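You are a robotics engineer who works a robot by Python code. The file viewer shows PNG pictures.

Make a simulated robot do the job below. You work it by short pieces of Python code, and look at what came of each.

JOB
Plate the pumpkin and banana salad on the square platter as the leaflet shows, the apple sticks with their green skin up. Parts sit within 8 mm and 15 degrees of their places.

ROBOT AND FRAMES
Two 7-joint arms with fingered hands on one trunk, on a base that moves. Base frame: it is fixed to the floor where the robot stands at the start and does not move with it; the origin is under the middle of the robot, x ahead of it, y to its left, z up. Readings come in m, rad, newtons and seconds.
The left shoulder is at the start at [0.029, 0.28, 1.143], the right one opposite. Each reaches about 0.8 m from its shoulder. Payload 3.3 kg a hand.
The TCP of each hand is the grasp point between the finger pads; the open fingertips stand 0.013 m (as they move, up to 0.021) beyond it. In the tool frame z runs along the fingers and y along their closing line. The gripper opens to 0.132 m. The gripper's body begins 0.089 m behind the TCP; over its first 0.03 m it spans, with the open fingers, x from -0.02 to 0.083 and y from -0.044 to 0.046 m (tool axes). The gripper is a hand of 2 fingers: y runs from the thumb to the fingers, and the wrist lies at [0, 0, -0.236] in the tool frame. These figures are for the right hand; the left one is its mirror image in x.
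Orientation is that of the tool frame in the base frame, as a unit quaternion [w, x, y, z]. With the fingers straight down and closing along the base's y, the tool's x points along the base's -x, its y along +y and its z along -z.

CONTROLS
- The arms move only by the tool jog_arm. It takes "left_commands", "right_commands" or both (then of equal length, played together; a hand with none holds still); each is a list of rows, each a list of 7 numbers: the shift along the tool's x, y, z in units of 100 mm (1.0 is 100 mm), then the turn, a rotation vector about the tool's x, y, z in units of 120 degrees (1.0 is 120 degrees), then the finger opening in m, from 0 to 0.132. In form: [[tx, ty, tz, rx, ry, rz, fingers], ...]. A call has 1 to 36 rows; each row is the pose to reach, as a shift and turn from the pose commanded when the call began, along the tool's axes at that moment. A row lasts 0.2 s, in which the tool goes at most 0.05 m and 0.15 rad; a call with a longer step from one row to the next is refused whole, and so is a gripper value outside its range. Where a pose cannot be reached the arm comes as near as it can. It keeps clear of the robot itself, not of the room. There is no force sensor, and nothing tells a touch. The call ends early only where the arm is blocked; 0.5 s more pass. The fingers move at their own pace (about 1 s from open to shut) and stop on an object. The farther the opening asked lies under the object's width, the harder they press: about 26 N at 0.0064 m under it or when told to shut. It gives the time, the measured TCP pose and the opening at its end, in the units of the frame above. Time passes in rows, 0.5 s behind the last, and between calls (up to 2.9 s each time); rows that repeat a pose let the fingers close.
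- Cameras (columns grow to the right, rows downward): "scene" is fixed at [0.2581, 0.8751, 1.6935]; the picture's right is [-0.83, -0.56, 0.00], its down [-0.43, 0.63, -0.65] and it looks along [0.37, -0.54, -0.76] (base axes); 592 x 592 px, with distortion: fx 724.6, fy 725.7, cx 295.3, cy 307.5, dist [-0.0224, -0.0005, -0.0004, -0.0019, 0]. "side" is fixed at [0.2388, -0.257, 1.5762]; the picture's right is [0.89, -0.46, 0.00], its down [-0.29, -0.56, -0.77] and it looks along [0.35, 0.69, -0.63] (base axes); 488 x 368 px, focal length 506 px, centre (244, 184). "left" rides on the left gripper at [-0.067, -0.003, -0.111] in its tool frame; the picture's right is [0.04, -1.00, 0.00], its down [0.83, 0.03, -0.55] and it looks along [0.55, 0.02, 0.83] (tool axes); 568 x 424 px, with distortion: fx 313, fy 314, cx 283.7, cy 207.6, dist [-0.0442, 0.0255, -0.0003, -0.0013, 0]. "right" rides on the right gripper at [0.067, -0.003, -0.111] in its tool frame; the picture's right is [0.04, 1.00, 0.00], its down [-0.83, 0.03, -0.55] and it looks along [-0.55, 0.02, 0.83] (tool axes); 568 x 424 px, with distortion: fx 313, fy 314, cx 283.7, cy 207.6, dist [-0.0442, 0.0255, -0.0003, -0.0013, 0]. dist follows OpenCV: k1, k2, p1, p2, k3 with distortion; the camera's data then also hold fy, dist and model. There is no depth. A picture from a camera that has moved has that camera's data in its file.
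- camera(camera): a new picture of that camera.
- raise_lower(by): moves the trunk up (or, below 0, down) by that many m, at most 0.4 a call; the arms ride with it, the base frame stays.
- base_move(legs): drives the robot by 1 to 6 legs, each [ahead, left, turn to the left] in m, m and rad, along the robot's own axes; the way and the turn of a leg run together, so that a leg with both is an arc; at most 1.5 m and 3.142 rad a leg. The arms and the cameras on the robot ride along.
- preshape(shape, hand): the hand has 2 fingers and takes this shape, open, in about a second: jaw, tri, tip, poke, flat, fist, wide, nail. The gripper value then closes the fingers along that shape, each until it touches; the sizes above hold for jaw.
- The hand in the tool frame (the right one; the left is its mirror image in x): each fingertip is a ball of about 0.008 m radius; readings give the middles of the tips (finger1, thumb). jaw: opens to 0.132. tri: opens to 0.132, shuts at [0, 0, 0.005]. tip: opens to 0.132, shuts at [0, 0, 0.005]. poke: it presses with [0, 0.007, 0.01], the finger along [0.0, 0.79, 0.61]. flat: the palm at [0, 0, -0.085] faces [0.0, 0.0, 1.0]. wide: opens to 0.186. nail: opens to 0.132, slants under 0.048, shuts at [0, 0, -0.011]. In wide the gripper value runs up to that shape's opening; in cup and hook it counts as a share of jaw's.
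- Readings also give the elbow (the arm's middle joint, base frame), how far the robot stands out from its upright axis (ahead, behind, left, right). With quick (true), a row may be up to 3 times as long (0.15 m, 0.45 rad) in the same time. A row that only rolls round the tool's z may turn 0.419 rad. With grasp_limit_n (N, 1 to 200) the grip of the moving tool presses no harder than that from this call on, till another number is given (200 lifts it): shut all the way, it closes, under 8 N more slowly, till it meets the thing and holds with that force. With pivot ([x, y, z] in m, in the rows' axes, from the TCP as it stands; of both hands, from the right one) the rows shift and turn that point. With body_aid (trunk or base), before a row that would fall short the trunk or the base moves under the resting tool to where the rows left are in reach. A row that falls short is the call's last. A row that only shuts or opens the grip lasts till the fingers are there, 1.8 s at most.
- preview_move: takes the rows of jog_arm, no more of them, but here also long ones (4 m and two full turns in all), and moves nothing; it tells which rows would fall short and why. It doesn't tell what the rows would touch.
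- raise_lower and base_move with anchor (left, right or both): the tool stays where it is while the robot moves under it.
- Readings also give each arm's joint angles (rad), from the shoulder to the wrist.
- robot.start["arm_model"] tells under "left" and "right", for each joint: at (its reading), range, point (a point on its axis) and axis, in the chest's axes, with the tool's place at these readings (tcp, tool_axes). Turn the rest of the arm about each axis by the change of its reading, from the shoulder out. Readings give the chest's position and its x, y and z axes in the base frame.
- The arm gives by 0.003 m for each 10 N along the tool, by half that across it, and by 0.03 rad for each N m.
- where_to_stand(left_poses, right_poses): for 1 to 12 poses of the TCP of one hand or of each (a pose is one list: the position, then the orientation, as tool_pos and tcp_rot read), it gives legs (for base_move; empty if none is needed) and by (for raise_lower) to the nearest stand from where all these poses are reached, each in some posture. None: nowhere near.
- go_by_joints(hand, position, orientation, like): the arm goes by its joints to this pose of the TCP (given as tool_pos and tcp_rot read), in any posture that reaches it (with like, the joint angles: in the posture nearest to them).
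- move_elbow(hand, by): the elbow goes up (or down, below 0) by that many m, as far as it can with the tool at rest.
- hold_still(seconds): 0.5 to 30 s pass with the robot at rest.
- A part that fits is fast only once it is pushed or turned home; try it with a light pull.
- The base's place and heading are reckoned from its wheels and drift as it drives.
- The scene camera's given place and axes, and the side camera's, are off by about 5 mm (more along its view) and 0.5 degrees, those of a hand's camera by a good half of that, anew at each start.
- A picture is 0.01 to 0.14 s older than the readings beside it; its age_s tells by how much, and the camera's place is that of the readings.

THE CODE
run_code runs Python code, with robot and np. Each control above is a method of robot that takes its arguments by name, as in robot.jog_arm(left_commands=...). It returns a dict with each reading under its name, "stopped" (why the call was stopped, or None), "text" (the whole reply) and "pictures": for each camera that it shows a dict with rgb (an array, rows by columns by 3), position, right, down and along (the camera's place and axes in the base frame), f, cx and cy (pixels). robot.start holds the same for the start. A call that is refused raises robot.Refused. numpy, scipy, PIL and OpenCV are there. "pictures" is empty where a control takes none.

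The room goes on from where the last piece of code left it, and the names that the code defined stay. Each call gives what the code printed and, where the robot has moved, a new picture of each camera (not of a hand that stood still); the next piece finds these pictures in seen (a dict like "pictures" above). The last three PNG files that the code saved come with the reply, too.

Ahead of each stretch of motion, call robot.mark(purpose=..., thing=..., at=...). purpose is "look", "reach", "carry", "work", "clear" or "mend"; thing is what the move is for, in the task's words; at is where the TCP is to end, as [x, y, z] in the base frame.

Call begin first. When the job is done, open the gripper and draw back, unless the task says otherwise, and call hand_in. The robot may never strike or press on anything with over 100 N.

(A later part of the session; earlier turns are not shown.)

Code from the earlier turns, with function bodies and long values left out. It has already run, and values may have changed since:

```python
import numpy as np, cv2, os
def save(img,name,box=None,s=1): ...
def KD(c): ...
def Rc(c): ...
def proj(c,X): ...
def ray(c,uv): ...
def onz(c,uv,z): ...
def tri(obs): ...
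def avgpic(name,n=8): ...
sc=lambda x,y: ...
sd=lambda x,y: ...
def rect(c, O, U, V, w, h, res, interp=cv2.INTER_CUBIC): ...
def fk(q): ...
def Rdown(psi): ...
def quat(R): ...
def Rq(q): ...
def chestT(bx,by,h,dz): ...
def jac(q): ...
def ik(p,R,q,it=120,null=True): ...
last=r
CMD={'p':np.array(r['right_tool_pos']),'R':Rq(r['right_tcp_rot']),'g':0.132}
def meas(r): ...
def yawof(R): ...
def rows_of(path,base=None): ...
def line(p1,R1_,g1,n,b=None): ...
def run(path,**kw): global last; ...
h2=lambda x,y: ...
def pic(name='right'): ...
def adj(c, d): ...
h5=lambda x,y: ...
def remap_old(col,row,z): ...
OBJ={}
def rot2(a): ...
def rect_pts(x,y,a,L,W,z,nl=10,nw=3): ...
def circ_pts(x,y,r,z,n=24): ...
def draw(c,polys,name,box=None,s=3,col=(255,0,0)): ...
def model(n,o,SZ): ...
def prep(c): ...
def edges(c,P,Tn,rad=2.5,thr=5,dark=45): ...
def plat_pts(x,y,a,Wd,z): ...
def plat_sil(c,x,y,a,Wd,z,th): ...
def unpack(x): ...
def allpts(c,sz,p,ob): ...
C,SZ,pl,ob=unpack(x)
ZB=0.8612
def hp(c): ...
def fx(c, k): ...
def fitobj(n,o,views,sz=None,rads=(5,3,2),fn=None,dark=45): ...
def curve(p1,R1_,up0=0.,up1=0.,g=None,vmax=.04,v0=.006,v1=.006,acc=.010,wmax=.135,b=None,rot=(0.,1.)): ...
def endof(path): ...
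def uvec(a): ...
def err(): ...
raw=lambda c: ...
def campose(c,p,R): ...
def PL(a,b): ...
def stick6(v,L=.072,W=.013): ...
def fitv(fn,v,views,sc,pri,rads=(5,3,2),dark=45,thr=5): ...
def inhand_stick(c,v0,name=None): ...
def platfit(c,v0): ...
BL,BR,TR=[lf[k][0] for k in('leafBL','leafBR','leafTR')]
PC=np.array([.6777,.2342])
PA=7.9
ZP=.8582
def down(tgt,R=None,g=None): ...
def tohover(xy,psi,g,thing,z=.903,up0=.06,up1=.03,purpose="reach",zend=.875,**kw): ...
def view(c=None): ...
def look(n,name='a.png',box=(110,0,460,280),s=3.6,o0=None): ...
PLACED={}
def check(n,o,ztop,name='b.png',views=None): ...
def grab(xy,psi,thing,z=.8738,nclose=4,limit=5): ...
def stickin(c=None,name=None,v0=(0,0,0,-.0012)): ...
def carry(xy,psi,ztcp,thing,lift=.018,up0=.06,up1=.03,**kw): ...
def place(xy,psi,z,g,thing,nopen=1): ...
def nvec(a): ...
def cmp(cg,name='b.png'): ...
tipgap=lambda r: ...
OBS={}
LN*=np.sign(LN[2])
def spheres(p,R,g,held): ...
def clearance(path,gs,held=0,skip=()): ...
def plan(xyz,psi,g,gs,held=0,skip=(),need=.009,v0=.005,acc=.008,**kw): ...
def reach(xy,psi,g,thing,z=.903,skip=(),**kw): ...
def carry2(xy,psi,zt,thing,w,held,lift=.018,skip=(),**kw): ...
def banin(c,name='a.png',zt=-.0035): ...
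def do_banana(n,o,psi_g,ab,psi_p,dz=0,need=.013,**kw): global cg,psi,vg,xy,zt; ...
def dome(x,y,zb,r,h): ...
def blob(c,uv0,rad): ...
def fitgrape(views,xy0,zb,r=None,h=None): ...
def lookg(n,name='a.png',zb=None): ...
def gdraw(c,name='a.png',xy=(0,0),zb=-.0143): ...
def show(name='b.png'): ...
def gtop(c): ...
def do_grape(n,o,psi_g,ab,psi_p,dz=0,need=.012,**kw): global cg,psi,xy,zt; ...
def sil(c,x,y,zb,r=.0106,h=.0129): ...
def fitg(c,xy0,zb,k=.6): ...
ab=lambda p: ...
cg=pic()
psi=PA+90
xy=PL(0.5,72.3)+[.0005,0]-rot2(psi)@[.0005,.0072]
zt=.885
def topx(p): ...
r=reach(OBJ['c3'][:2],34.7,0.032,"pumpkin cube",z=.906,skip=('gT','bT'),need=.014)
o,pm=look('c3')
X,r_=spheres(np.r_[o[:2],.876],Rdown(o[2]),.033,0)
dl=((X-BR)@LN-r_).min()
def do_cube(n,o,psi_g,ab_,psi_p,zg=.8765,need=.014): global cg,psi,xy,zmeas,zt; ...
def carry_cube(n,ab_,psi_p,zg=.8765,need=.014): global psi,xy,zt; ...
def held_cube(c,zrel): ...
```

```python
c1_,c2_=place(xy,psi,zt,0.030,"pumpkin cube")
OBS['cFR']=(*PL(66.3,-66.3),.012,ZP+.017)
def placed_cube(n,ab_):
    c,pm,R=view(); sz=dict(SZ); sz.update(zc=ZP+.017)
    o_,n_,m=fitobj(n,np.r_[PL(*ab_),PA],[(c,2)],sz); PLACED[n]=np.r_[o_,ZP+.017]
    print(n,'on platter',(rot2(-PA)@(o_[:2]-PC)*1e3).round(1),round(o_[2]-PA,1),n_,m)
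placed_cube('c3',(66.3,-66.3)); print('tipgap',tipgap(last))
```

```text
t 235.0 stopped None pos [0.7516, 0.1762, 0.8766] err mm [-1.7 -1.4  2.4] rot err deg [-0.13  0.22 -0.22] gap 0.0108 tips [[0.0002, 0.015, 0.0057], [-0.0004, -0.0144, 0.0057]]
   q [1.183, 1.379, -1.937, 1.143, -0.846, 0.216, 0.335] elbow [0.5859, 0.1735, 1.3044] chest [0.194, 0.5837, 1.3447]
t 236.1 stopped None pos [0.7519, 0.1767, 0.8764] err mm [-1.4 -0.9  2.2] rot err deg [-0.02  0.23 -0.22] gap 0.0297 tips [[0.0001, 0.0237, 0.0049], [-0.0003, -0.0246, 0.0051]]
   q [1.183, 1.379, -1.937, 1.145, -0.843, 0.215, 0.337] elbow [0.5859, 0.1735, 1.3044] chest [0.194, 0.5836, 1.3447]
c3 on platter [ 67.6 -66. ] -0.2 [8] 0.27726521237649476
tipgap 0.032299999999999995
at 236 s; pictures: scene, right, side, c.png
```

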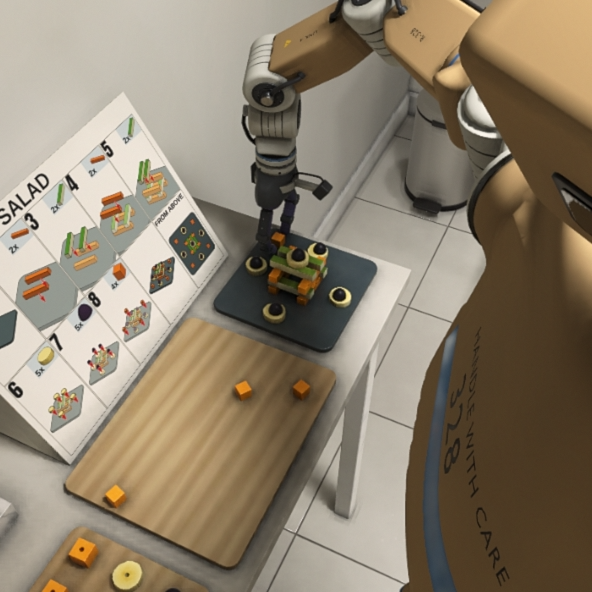

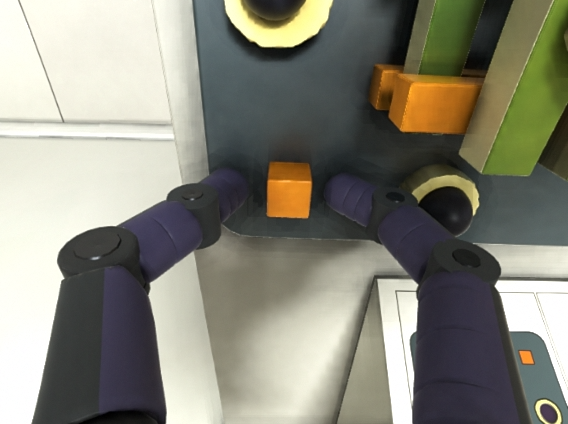

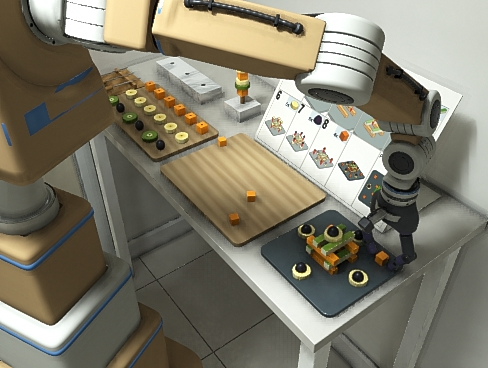

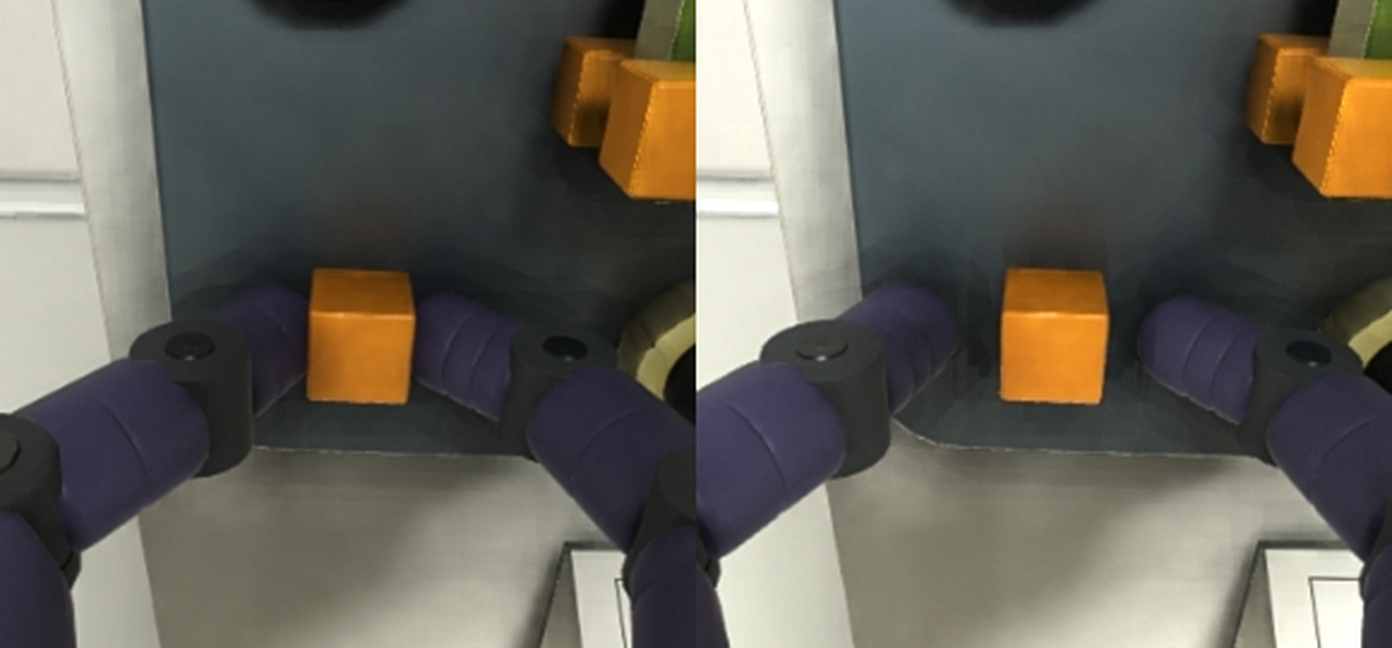

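```python
r=reach(OBJ['c4'][:2],-6.8,0.030,"pumpkin cube",z=.906,skip=('cFR','c4'),need=.019)
o,pm=look('c4'); print('tipgap',tipgap(r))
```

```text
plan up 0.1 0.03 clear (0.0192, 'stack', 2) rows 18 top 0.946
t 240.7 stopped None pos [0.6569, 0.6573, 0.9065] err mm [-0.8 -0.2  0.5] rot err deg [-0.01 -0.11  0.03] gap 0.0288 tips [[0.0001, 0.0237, 0.0049], [0.0002, -0.0223, 0.0055]]
   q [1.372, 0.33, -1.775, 1.262, -1.255, -0.103, 1.662] elbow [0.6351, 0.4667, 1.2799] chest [0.1942, 0.5868, 1.3406]
c4 seen [658.6 657.7  -7.4] map [657.7 657.5  -6.8] [12] 0.14945572672441265 rel. to tcp (fwd,left) [1.3 0.5]
tipgap 0.03
at 241 s; pictures: scene, right, side, a.png
```

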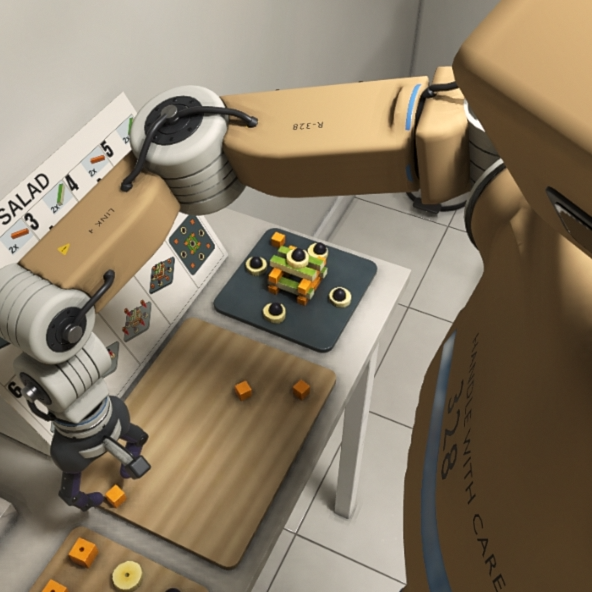

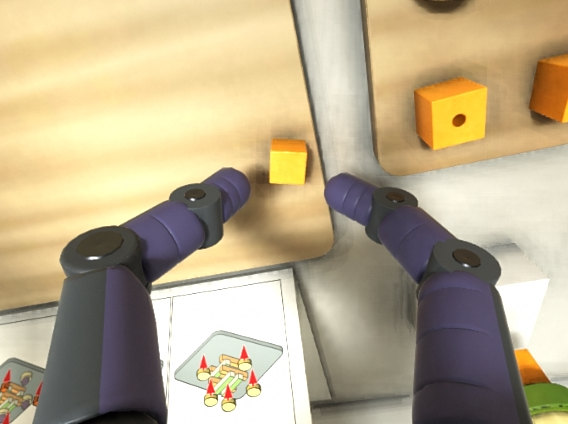

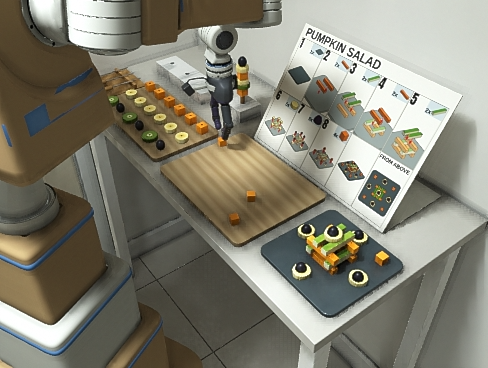

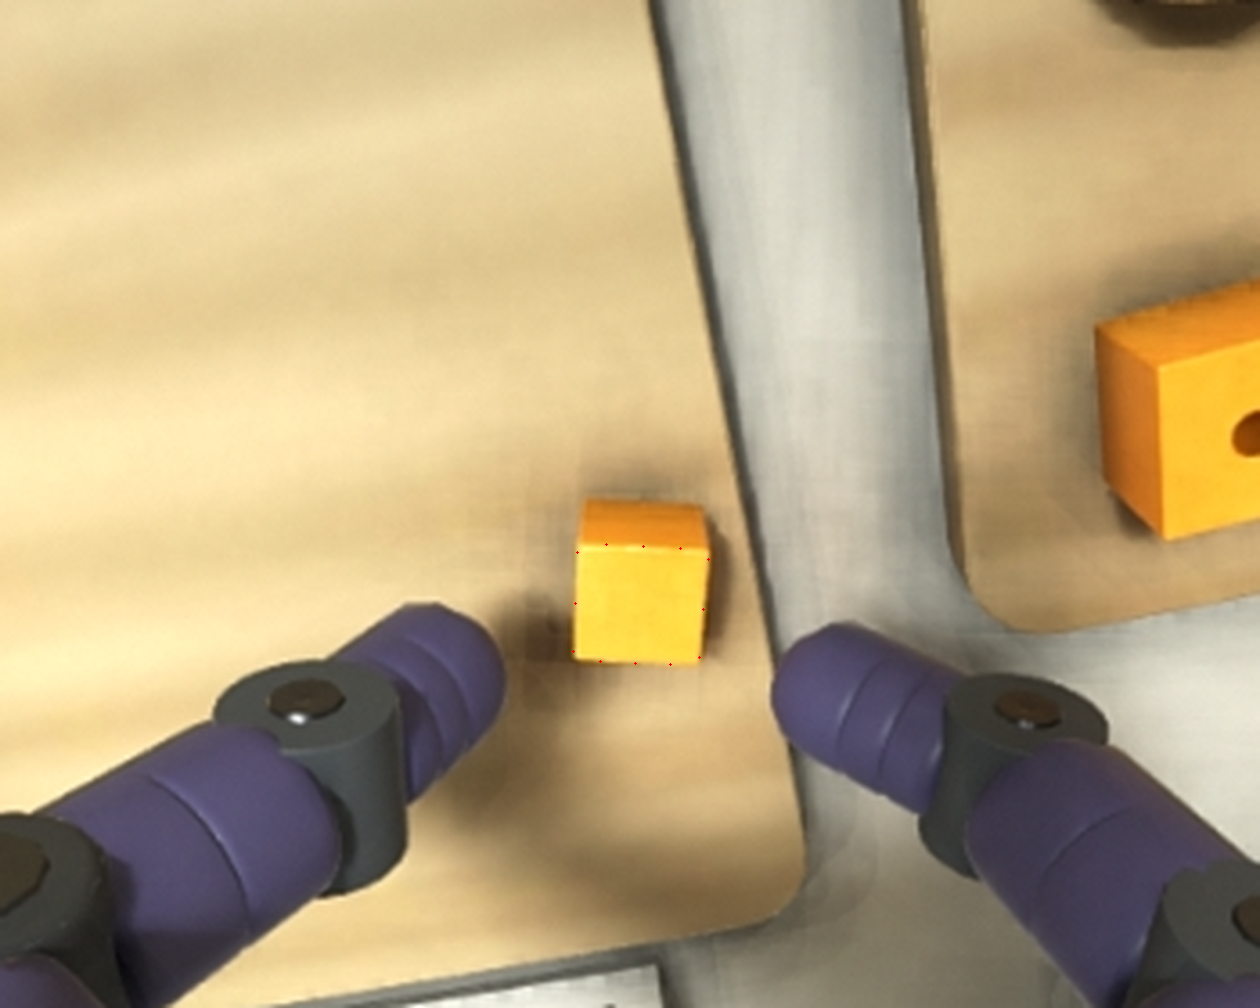

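```python
def do_cube(n,o,psi_g,ab_,psi_p,zg=.877,need=.018):
    global cg,xy,zt,psi,zmeas
    r=grab(o[:2]+[.0003,0],psi_g,"pumpkin cube",z=zg,nclose=4,limit=5)
    cg=pic(); zmeas=meas(last)[0][2]; h=held_cube(cg,SZ['zc']-zmeas+.0005); print('tipgap',tipgap(r),'z',zmeas,'in hand',h[0]*[1e3,1e3,1])
    assert .0115<tipgap(r)<.018 and abs(h[0][0])<.004 and abs(h[0][2])<6
    OBS.pop(n,None); psi=psi_p; xy=PL(*ab_)+[.0003,0]; zt=zg-.0012
    r=carry2(xy,psi,zt,"pumpkin cube",.017,.012,need=need,lift=.022)
    c=cmp(cg); print('tipgap',tipgap(r),'in hand',held_cube(c,SZ['zc']-zmeas+.0005)[0]*[1e3,1e3,1])
do_cube('c4',o,-7.2,(66.3,66.3),PA)
```

```text
t 243.3 stopped None pos [0.6585, 0.6575, 0.8778] err mm [-0.4 -0.2  0.8] rot err deg [-0.11  0.12 -0.02] gap 0.0122 tips [[0.0, 0.0164, 0.0049], [0.0002, -0.014, 0.0055]]
   q [1.325, 0.291, -1.833, 1.162, -1.169, -0.091, 1.618] elbow [0.6272, 0.4728, 1.269] chest [0.1942, 0.5855, 1.3428]
tipgap 0.014400000000000003 z 0.8778 in hand [-0.36   1.15   1.414]
plan up 0.05 0.03 clear (0.0178, 'stack', 13) rows 14 top 0.921
t 247.1 stopped None pos [0.7342, 0.3082, 0.8972] err mm [-0.4 -0.8 -0.6] rot err deg [ 0.01 -0.11 -0.1 ] gap 0.0122 tips [[0.0, 0.0164, 0.0049], [0.0, -0.0126, 0.005]]
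   q [1.339, 1.309, -1.89, 1.557, -1.019, -0.058, 0.71] elbow [0.6047, 0.1933, 1.313] chest [0.1959, 0.5832, 1.3439]
tipgap 0.013000000000000001 in hand [-0.226  1.616  0.637]
at 247 s; pictures: scene, right, side, b.png
```

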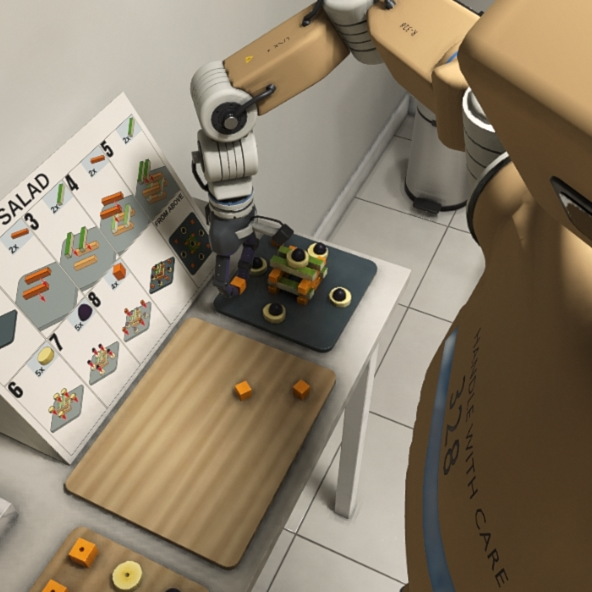

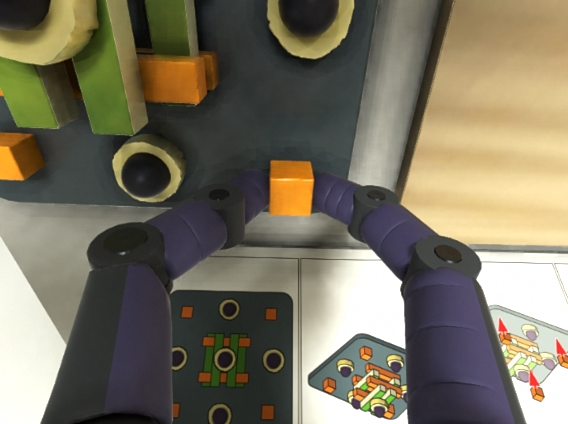

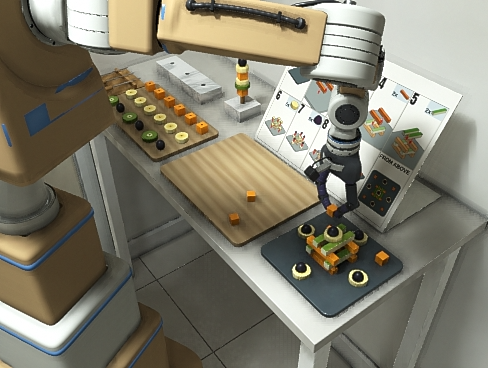

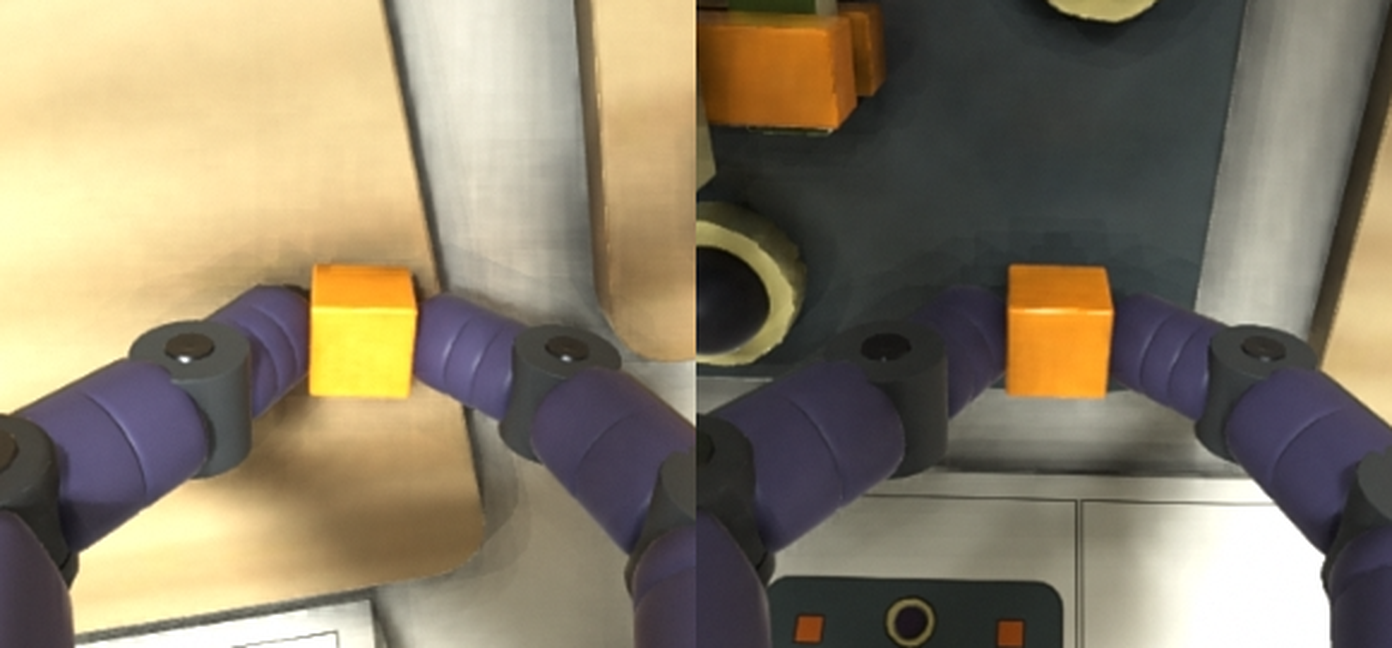

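```python
c1_,c2_=place(PL(66.6,65.6),psi,zt-.0005,0.030,"pumpkin cube")
OBS['cFL']=(*PL(66.3,66.3),.012,ZP+.017)
placed_cube('c4',(66.3,66.3)); print('tipgap',tipgap(last))
```

```text
t 248.4 stopped None pos [0.7341, 0.3081, 0.875] err mm [-0.6 -0.2 -0.3] rot err deg [ 0.01 -0.11 -0.22] gap 0.0122 tips [[0.0, 0.0164, 0.0049], [0.0, -0.0126, 0.005]]
   q [1.272, 1.265, -1.904, 1.489, -0.942, -0.044, 0.696] elbow [0.6072, 0.2004, 1.3028] chest [0.1959, 0.5832, 1.3439]
t 249.5 stopped None pos [0.734, 0.3079, 0.875] err mm [-0.7 -0.4 -0.3] rot err deg [ 0.01 -0.11 -0.22] gap 0.0287 tips [[0.0001, 0.0231, 0.0061], [-0.0008, -0.024, 0.0043]]
   q [1.272, 1.265, -1.904, 1.491, -0.942, -0.045, 0.696] elbow [0.6072, 0.2004, 1.3028] chest [0.1959, 0.5832, 1.3439]
c4 on platter [66.6 66.3] 1.8 [3] 0.02418481312947832
tipgap 0.031100000000000003
at 250 s; pictures: scene, right, side, c.png
```

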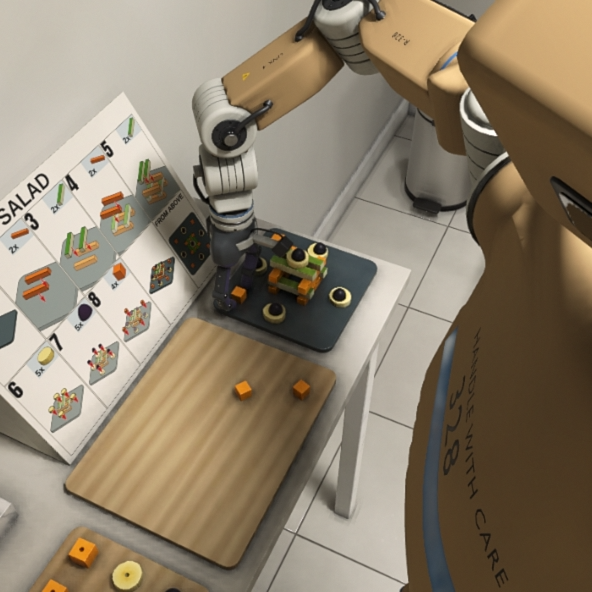

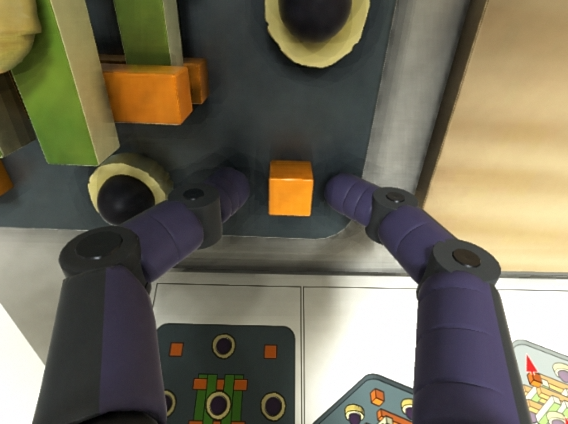

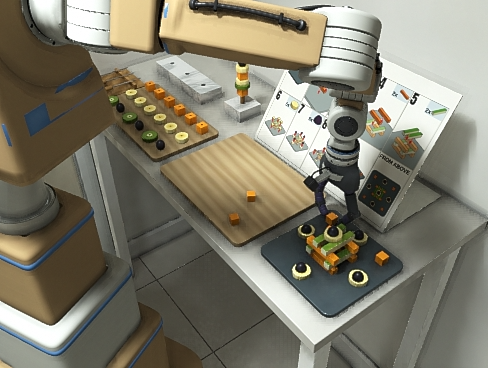

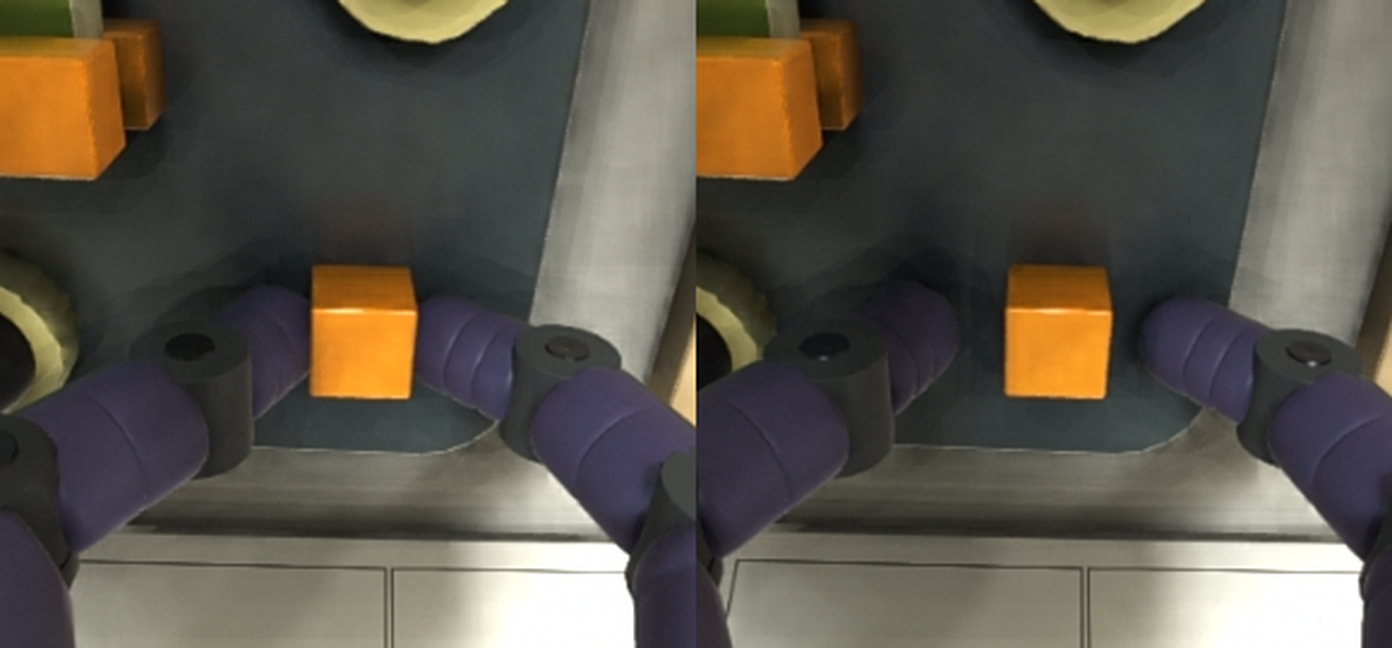

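```python
def reach2(n,psi_g,just,need=.016,g=.030):
    xy_=OBJ[n][:2]
    for a,b in [(.065,.03),(.08,.03),(.1,.03),(.1,.045),(.12,.045),(.14,.06)]:
        path=curve(np.r_[xy_,.906],Rdown(psi_g),up0=a,up1=b,g=g,v0=.005,acc=.008)
        c1=clearance(path,[CMD['g'],g],0,(just,n)); c2=clearance(path,[CMD['g'],g],0,())
        print(a,b,c1,c2,len(path))
        if c1[0]>=need and c2[0]>=.008: break
    else: raise Exception('no path')
    pv=robot.preview_move(right_commands=rows_of(path)); assert 'every row is in reach' in pv['text'],pv['text']
    robot.mark(purpose="reach",thing="pumpkin cube",at=[float(xy_[0]),float(xy_[1]),.877]); return run(path)
r=reach2('c1',-25.7,'cFL')
o,pm=look('c1'); print('tipgap',tipgap(r))
```

```text
0.065 0.03 (0.0144, 'stack', 2) (0.0144, 'stack', 2) 10
0.08 0.03 (0.0164, 'stack', 2) (0.0164, 'stack', 2) 10
t 252.0 stopped None pos [0.6216, 0.4469, 0.9068] err mm [-0.9  0.4  0.8] rot err deg [-0.09  0.14 -0.18] gap 0.0287 tips [[0.0001, 0.0231, 0.0061], [-0.0008, -0.024, 0.0043]]
   q [1.321, 1.035, -1.857, 2.028, -1.164, -0.333, 2.0] elbow [0.639, 0.2644, 1.2961] chest [0.1953, 0.5853, 1.3443]
c1 seen [622.3 445.8 -26.4] map [622.5 446.5 -25.7] [12] 0.16882413028734217 rel. to tcp (fwd,left) [ 0.6 -0.7]
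tipgap 0.031100000000000003
at 252 s; pictures: scene, right, side, a.png
```

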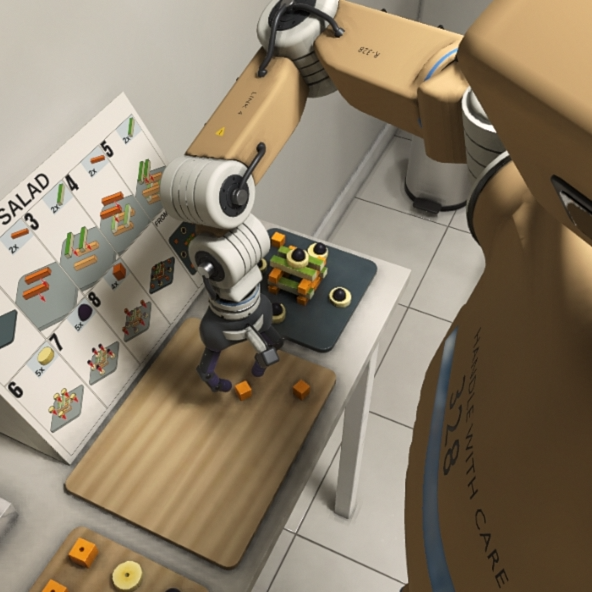

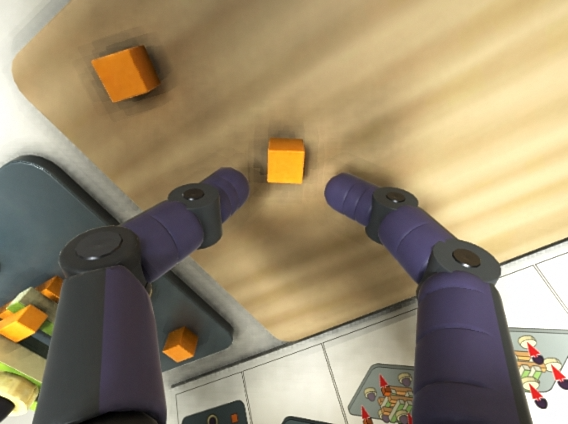

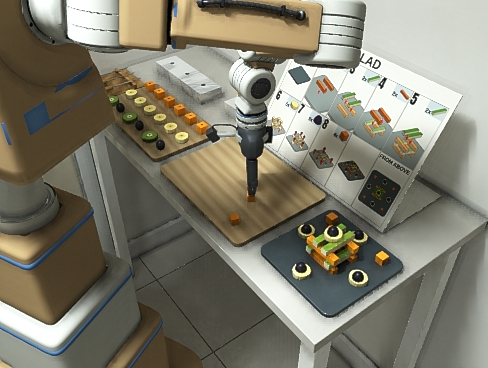

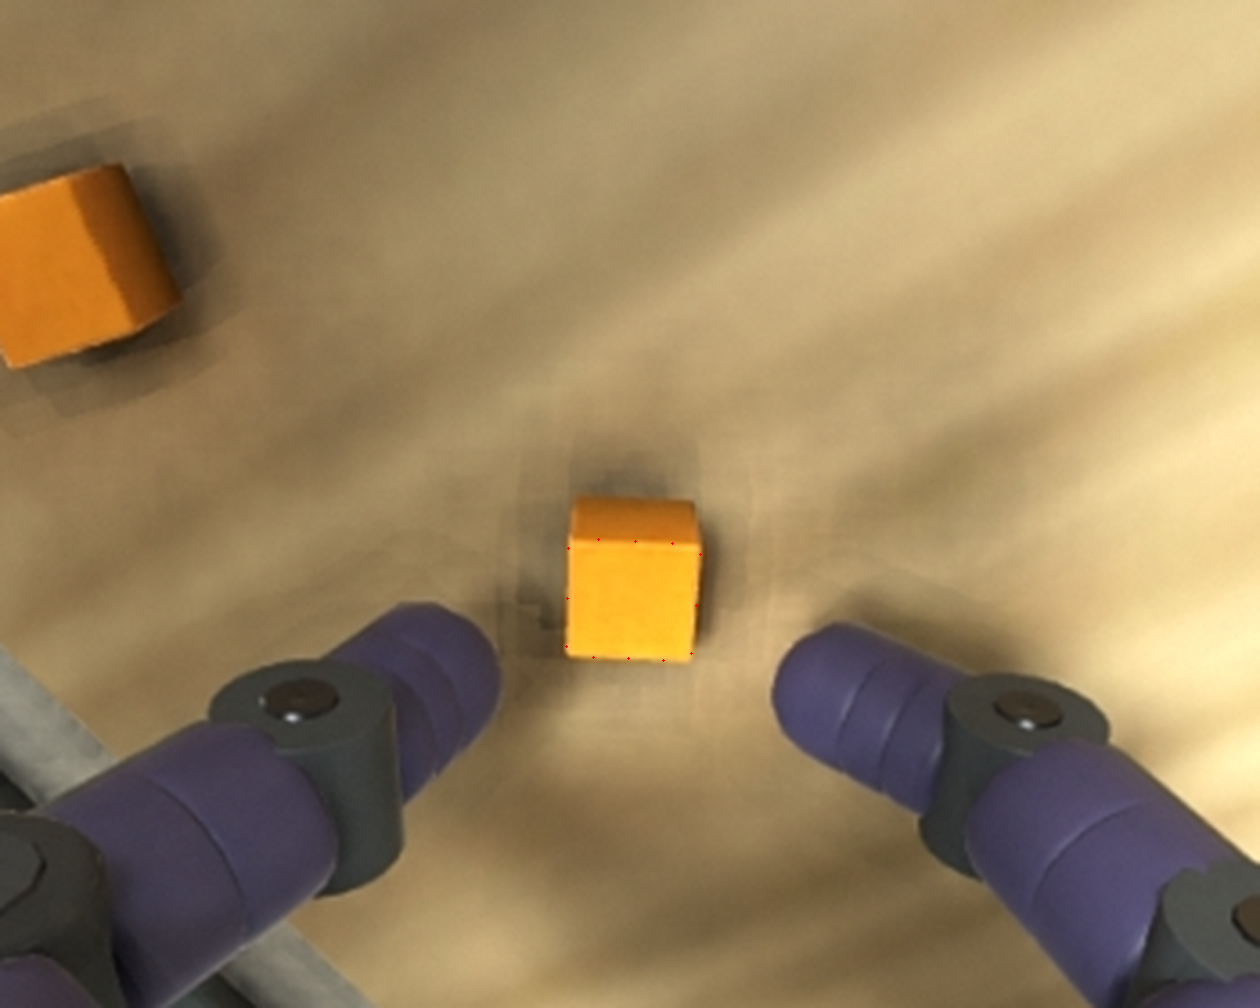

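```python
do_cube('c1',o,-26.2,(-66.3,-66.3),PA,need=.017)
```

```text
t 254.7 stopped None pos [0.6221, 0.4455, 0.8774] err mm [-0.5 -0.3  0.4] rot err deg [-0.17  0.28 -0.26] gap 0.0107 tips [[0.0005, 0.015, 0.0058], [-0.0002, -0.0136, 0.0048]]
   q [1.243, 1.007, -1.871, 1.943, -1.079, -0.367, 1.936] elbow [0.6359, 0.269, 1.2794] chest [0.1952, 0.5854, 1.3442]
tipgap 0.0126 z 0.8774 in hand [ 0.41   0.77  -0.134]
plan up 0.05 0.08 clear (0.0172, 'stack', 12) rows 13 top 0.948
t 257.9 stopped None pos [0.6189, 0.1593, 0.8989] err mm [-2.5 -0.1  1.1] rot err deg [-0.01  0.11  0.01] gap 0.0107 tips [[0.0005, 0.015, 0.0058], [-0.0002, -0.0136, 0.0048]]
   q [1.33, 1.841, -2.072, 1.799, -0.836, -0.089, 0.375] elbow [0.4846, 0.0961, 1.3399] chest [0.1936, 0.5828, 1.3415]
tipgap 0.0126 in hand [ 0.527  0.927 -0.089]
at 258 s; pictures: scene, right, side, b.png
```

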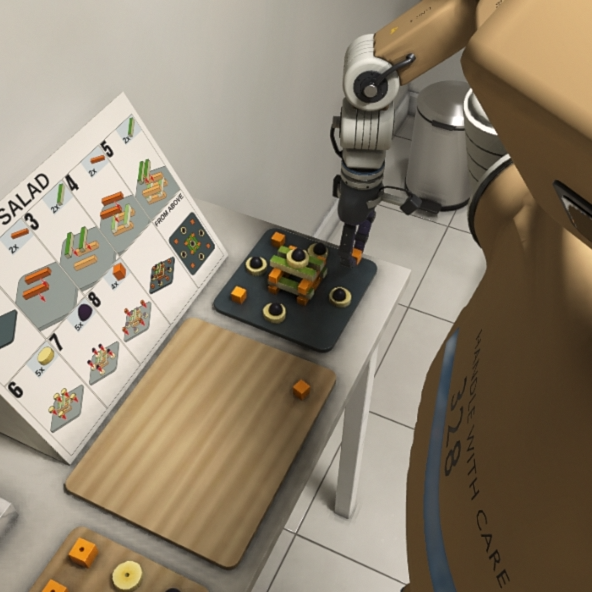

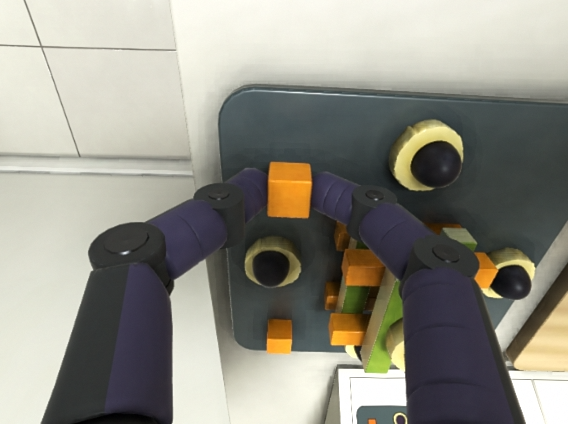

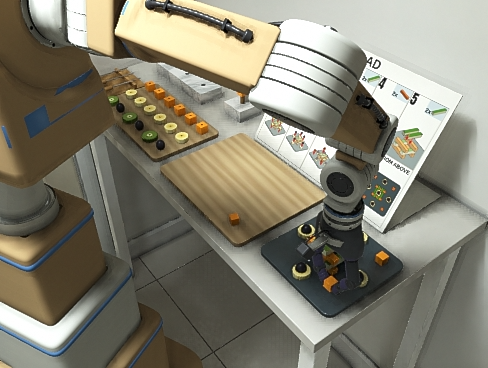

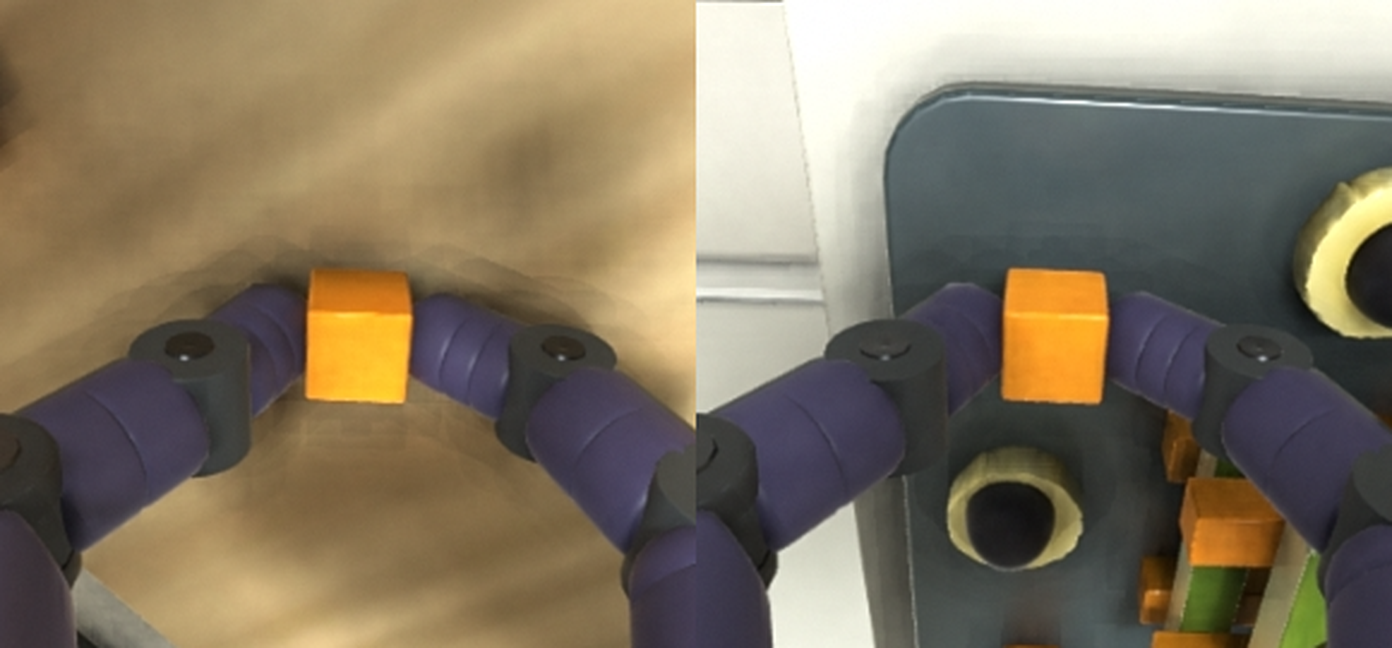

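```python
c1_,c2_=place(PL(-65.8,-66.8),psi,zt-.001,0.030,"pumpkin cube")
OBS['cNR']=(*PL(-66.3,-66.3),.012,ZP+.017)
placed_cube('c1',(-66.3,-66.3)); print('tipgap',tipgap(last))
```

```text
t 259.0 stopped None pos [0.6201, 0.1585, 0.8757] err mm [-1.6 -0.5  0.9] rot err deg [-0.02  0.23  0.01] gap 0.0107 tips [[0.0005, 0.015, 0.0058], [-0.0002, -0.0136, 0.0048]]
   q [1.306, 1.77, -2.171, 1.742, -0.71, -0.077, 0.387] elbow [0.4996, 0.1044, 1.3366] chest [0.1938, 0.5829, 1.3416]
t 260.1 stopped None pos [0.6199, 0.1585, 0.8757] err mm [-1.8 -0.5  0.9] rot err deg [-0.02  0.23  0.01] gap 0.03 tips [[0.0, 0.0236, 0.0045], [-0.0003, -0.0248, 0.0047]]
   q [1.307, 1.772, -2.171, 1.742, -0.71, -0.079, 0.386] elbow [0.4999, 0.1035, 1.3335] chest [0.1938, 0.5829, 1.3415]
c1 on platter [-65.3 -66.1] 1.5 [5] 0.048964869290767356
tipgap 0.0324
at 260 s; pictures: scene, right, side, c.png
```

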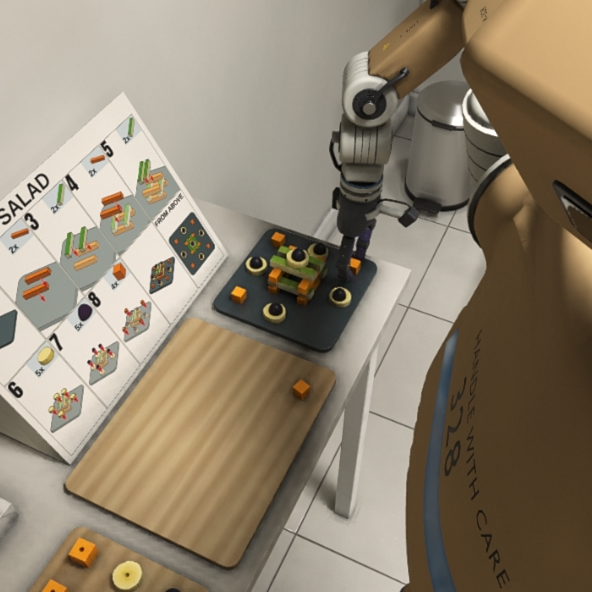

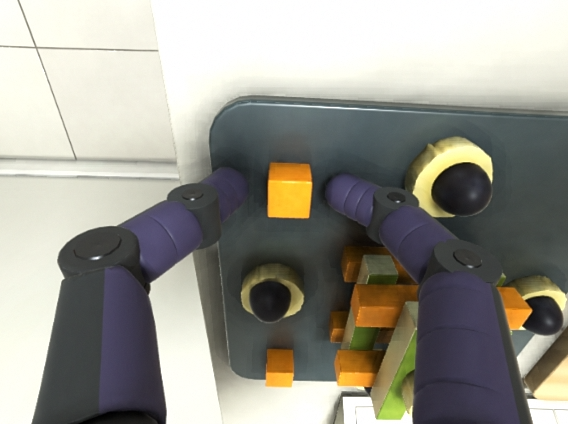

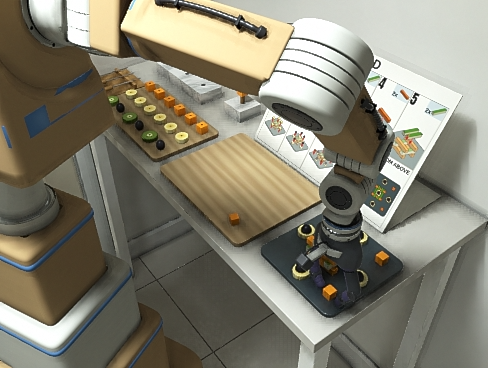

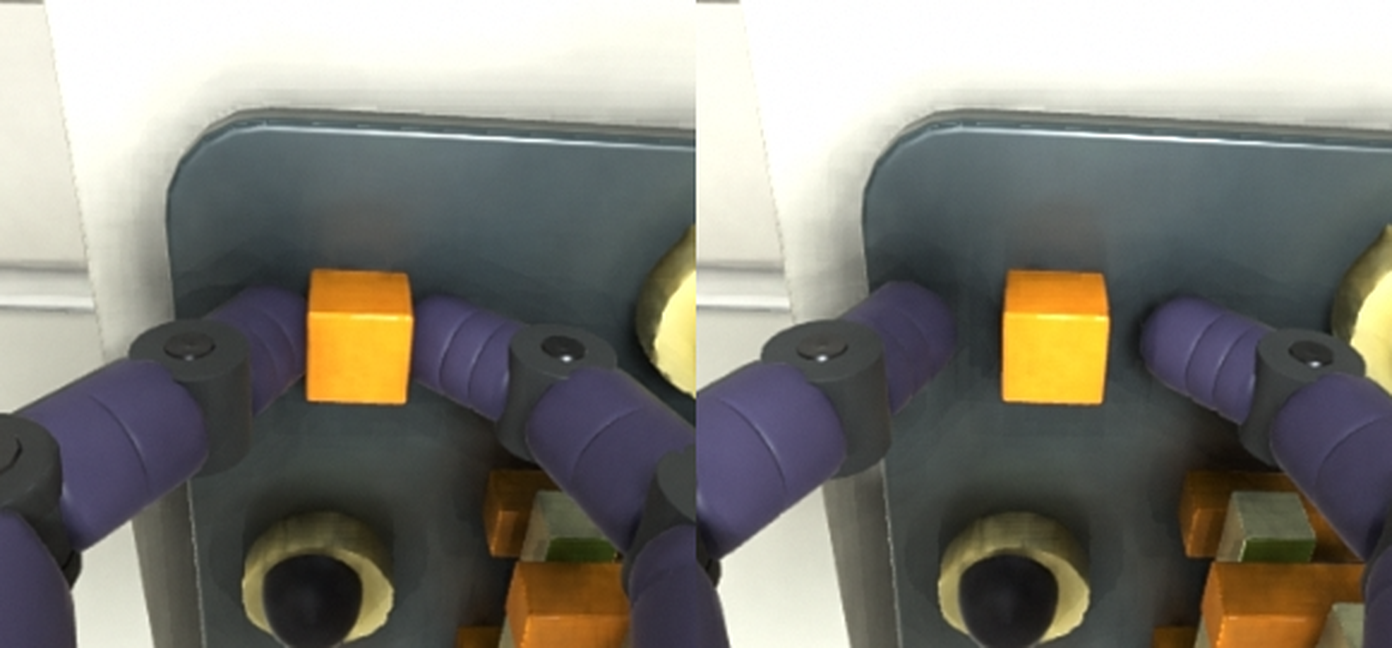

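```python
r=reach2('c2',-8.9,'cNR',need=.0165)
o,pm=look('c2'); print('tipgap',tipgap(r))
```

```text
0.065 0.03 (0.017, 'stack', 1) (0.0092, 'cNR', 1) 11
t 262.8 stopped None pos [0.5577, 0.4006, 0.9072] err mm [-0.7 -0.1  1.2] rot err deg [-0.1   0.24  0.07] gap 0.0303 tips [[0.0004, 0.0225, 0.0048], [-0.0003, -0.0248, 0.0047]]
   q [1.319, 1.166, -2.004, 2.307, -1.108, -0.51, 1.801] elbow [0.6224, 0.2271, 1.3001] chest [0.1951, 0.5838, 1.3441]
c2 seen [558.3 400.7  -8.6] map [558.4 400.7  -8.9] [12] 0.08958963131243498 rel. to tcp (fwd,left) [0.2 0. ]
tipgap 0.031299999999999994
at 263 s; pictures: scene, right, side, a.png
```

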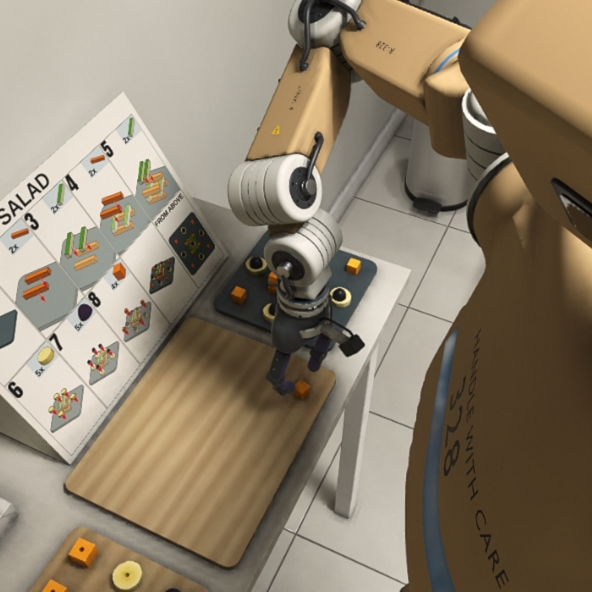

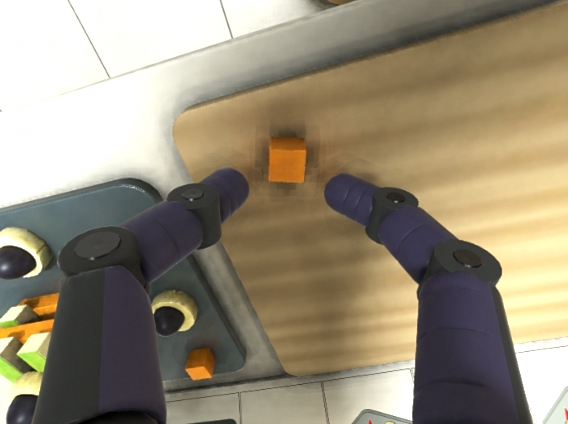

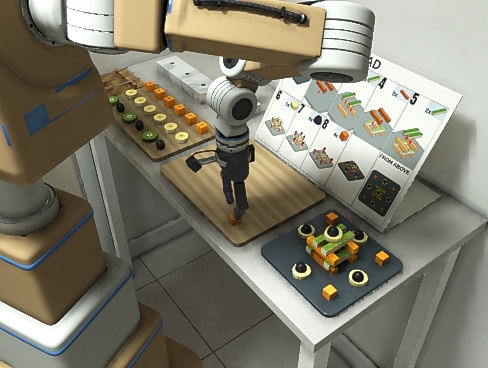

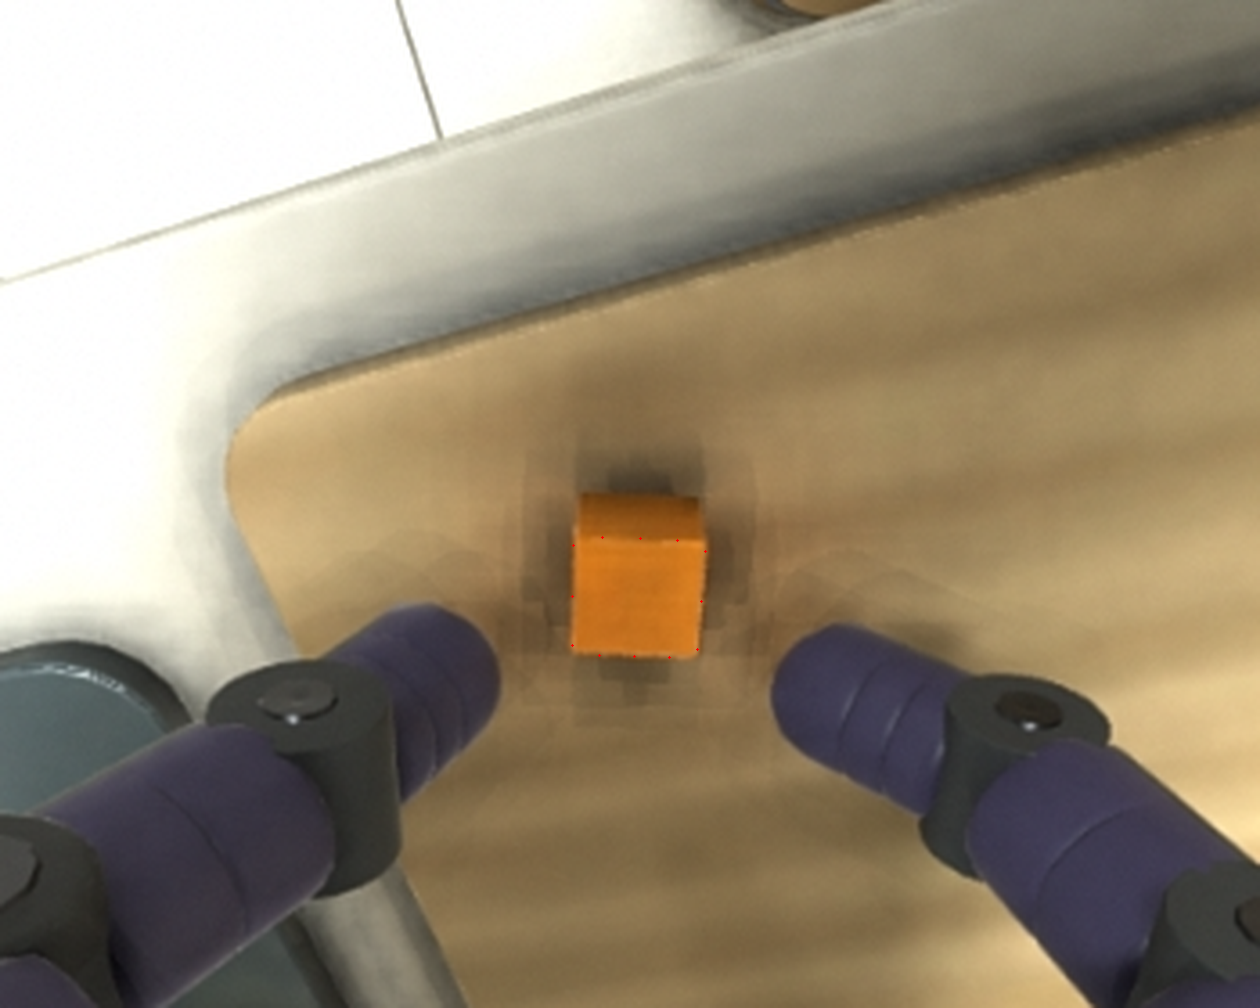

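```python
do_cube('c2',o,-8.7,(-66.3,66.3),PA,need=.017)
```

```text
t 265.7 stopped None pos [0.5575, 0.4006, 0.8776] err mm [-1.1 -0.1  0.6] rot err deg [ 0.02  0.23 -0.13] gap 0.0129 tips [[0.0003, 0.0156, 0.0054], [0.0003, -0.0129, 0.0047]]
   q [1.223, 1.134, -2.014, 2.206, -0.995, -0.552, 1.7] elbow [0.6219, 0.2343, 1.2833] chest [0.1951, 0.5839, 1.3441]
tipgap 0.012499999999999997 z 0.8776 in hand [ 0.609  1.55  -0.148]
plan up 0.05 0.03 clear (0.0172, 'stack', 8) rows 9 top 0.921
t 268.0 stopped None pos [0.6022, 0.2909, 0.8995] err mm [-1.   0.1  1.7] rot err deg [-0.22 -0.13  0.12] gap 0.0128 tips [[0.0003, 0.0156, 0.0054], [0.0003, -0.0129, 0.0047]]
   q [1.264, 1.569, -1.986, 2.108, -0.922, -0.353, 0.89] elbow [0.5532, 0.1381, 1.3281] chest [0.1946, 0.5841, 1.3431]
tipgap 0.012499999999999997 in hand [1.192 0.952 3.977]
at 268 s; pictures: scene, right, side, b.png
```

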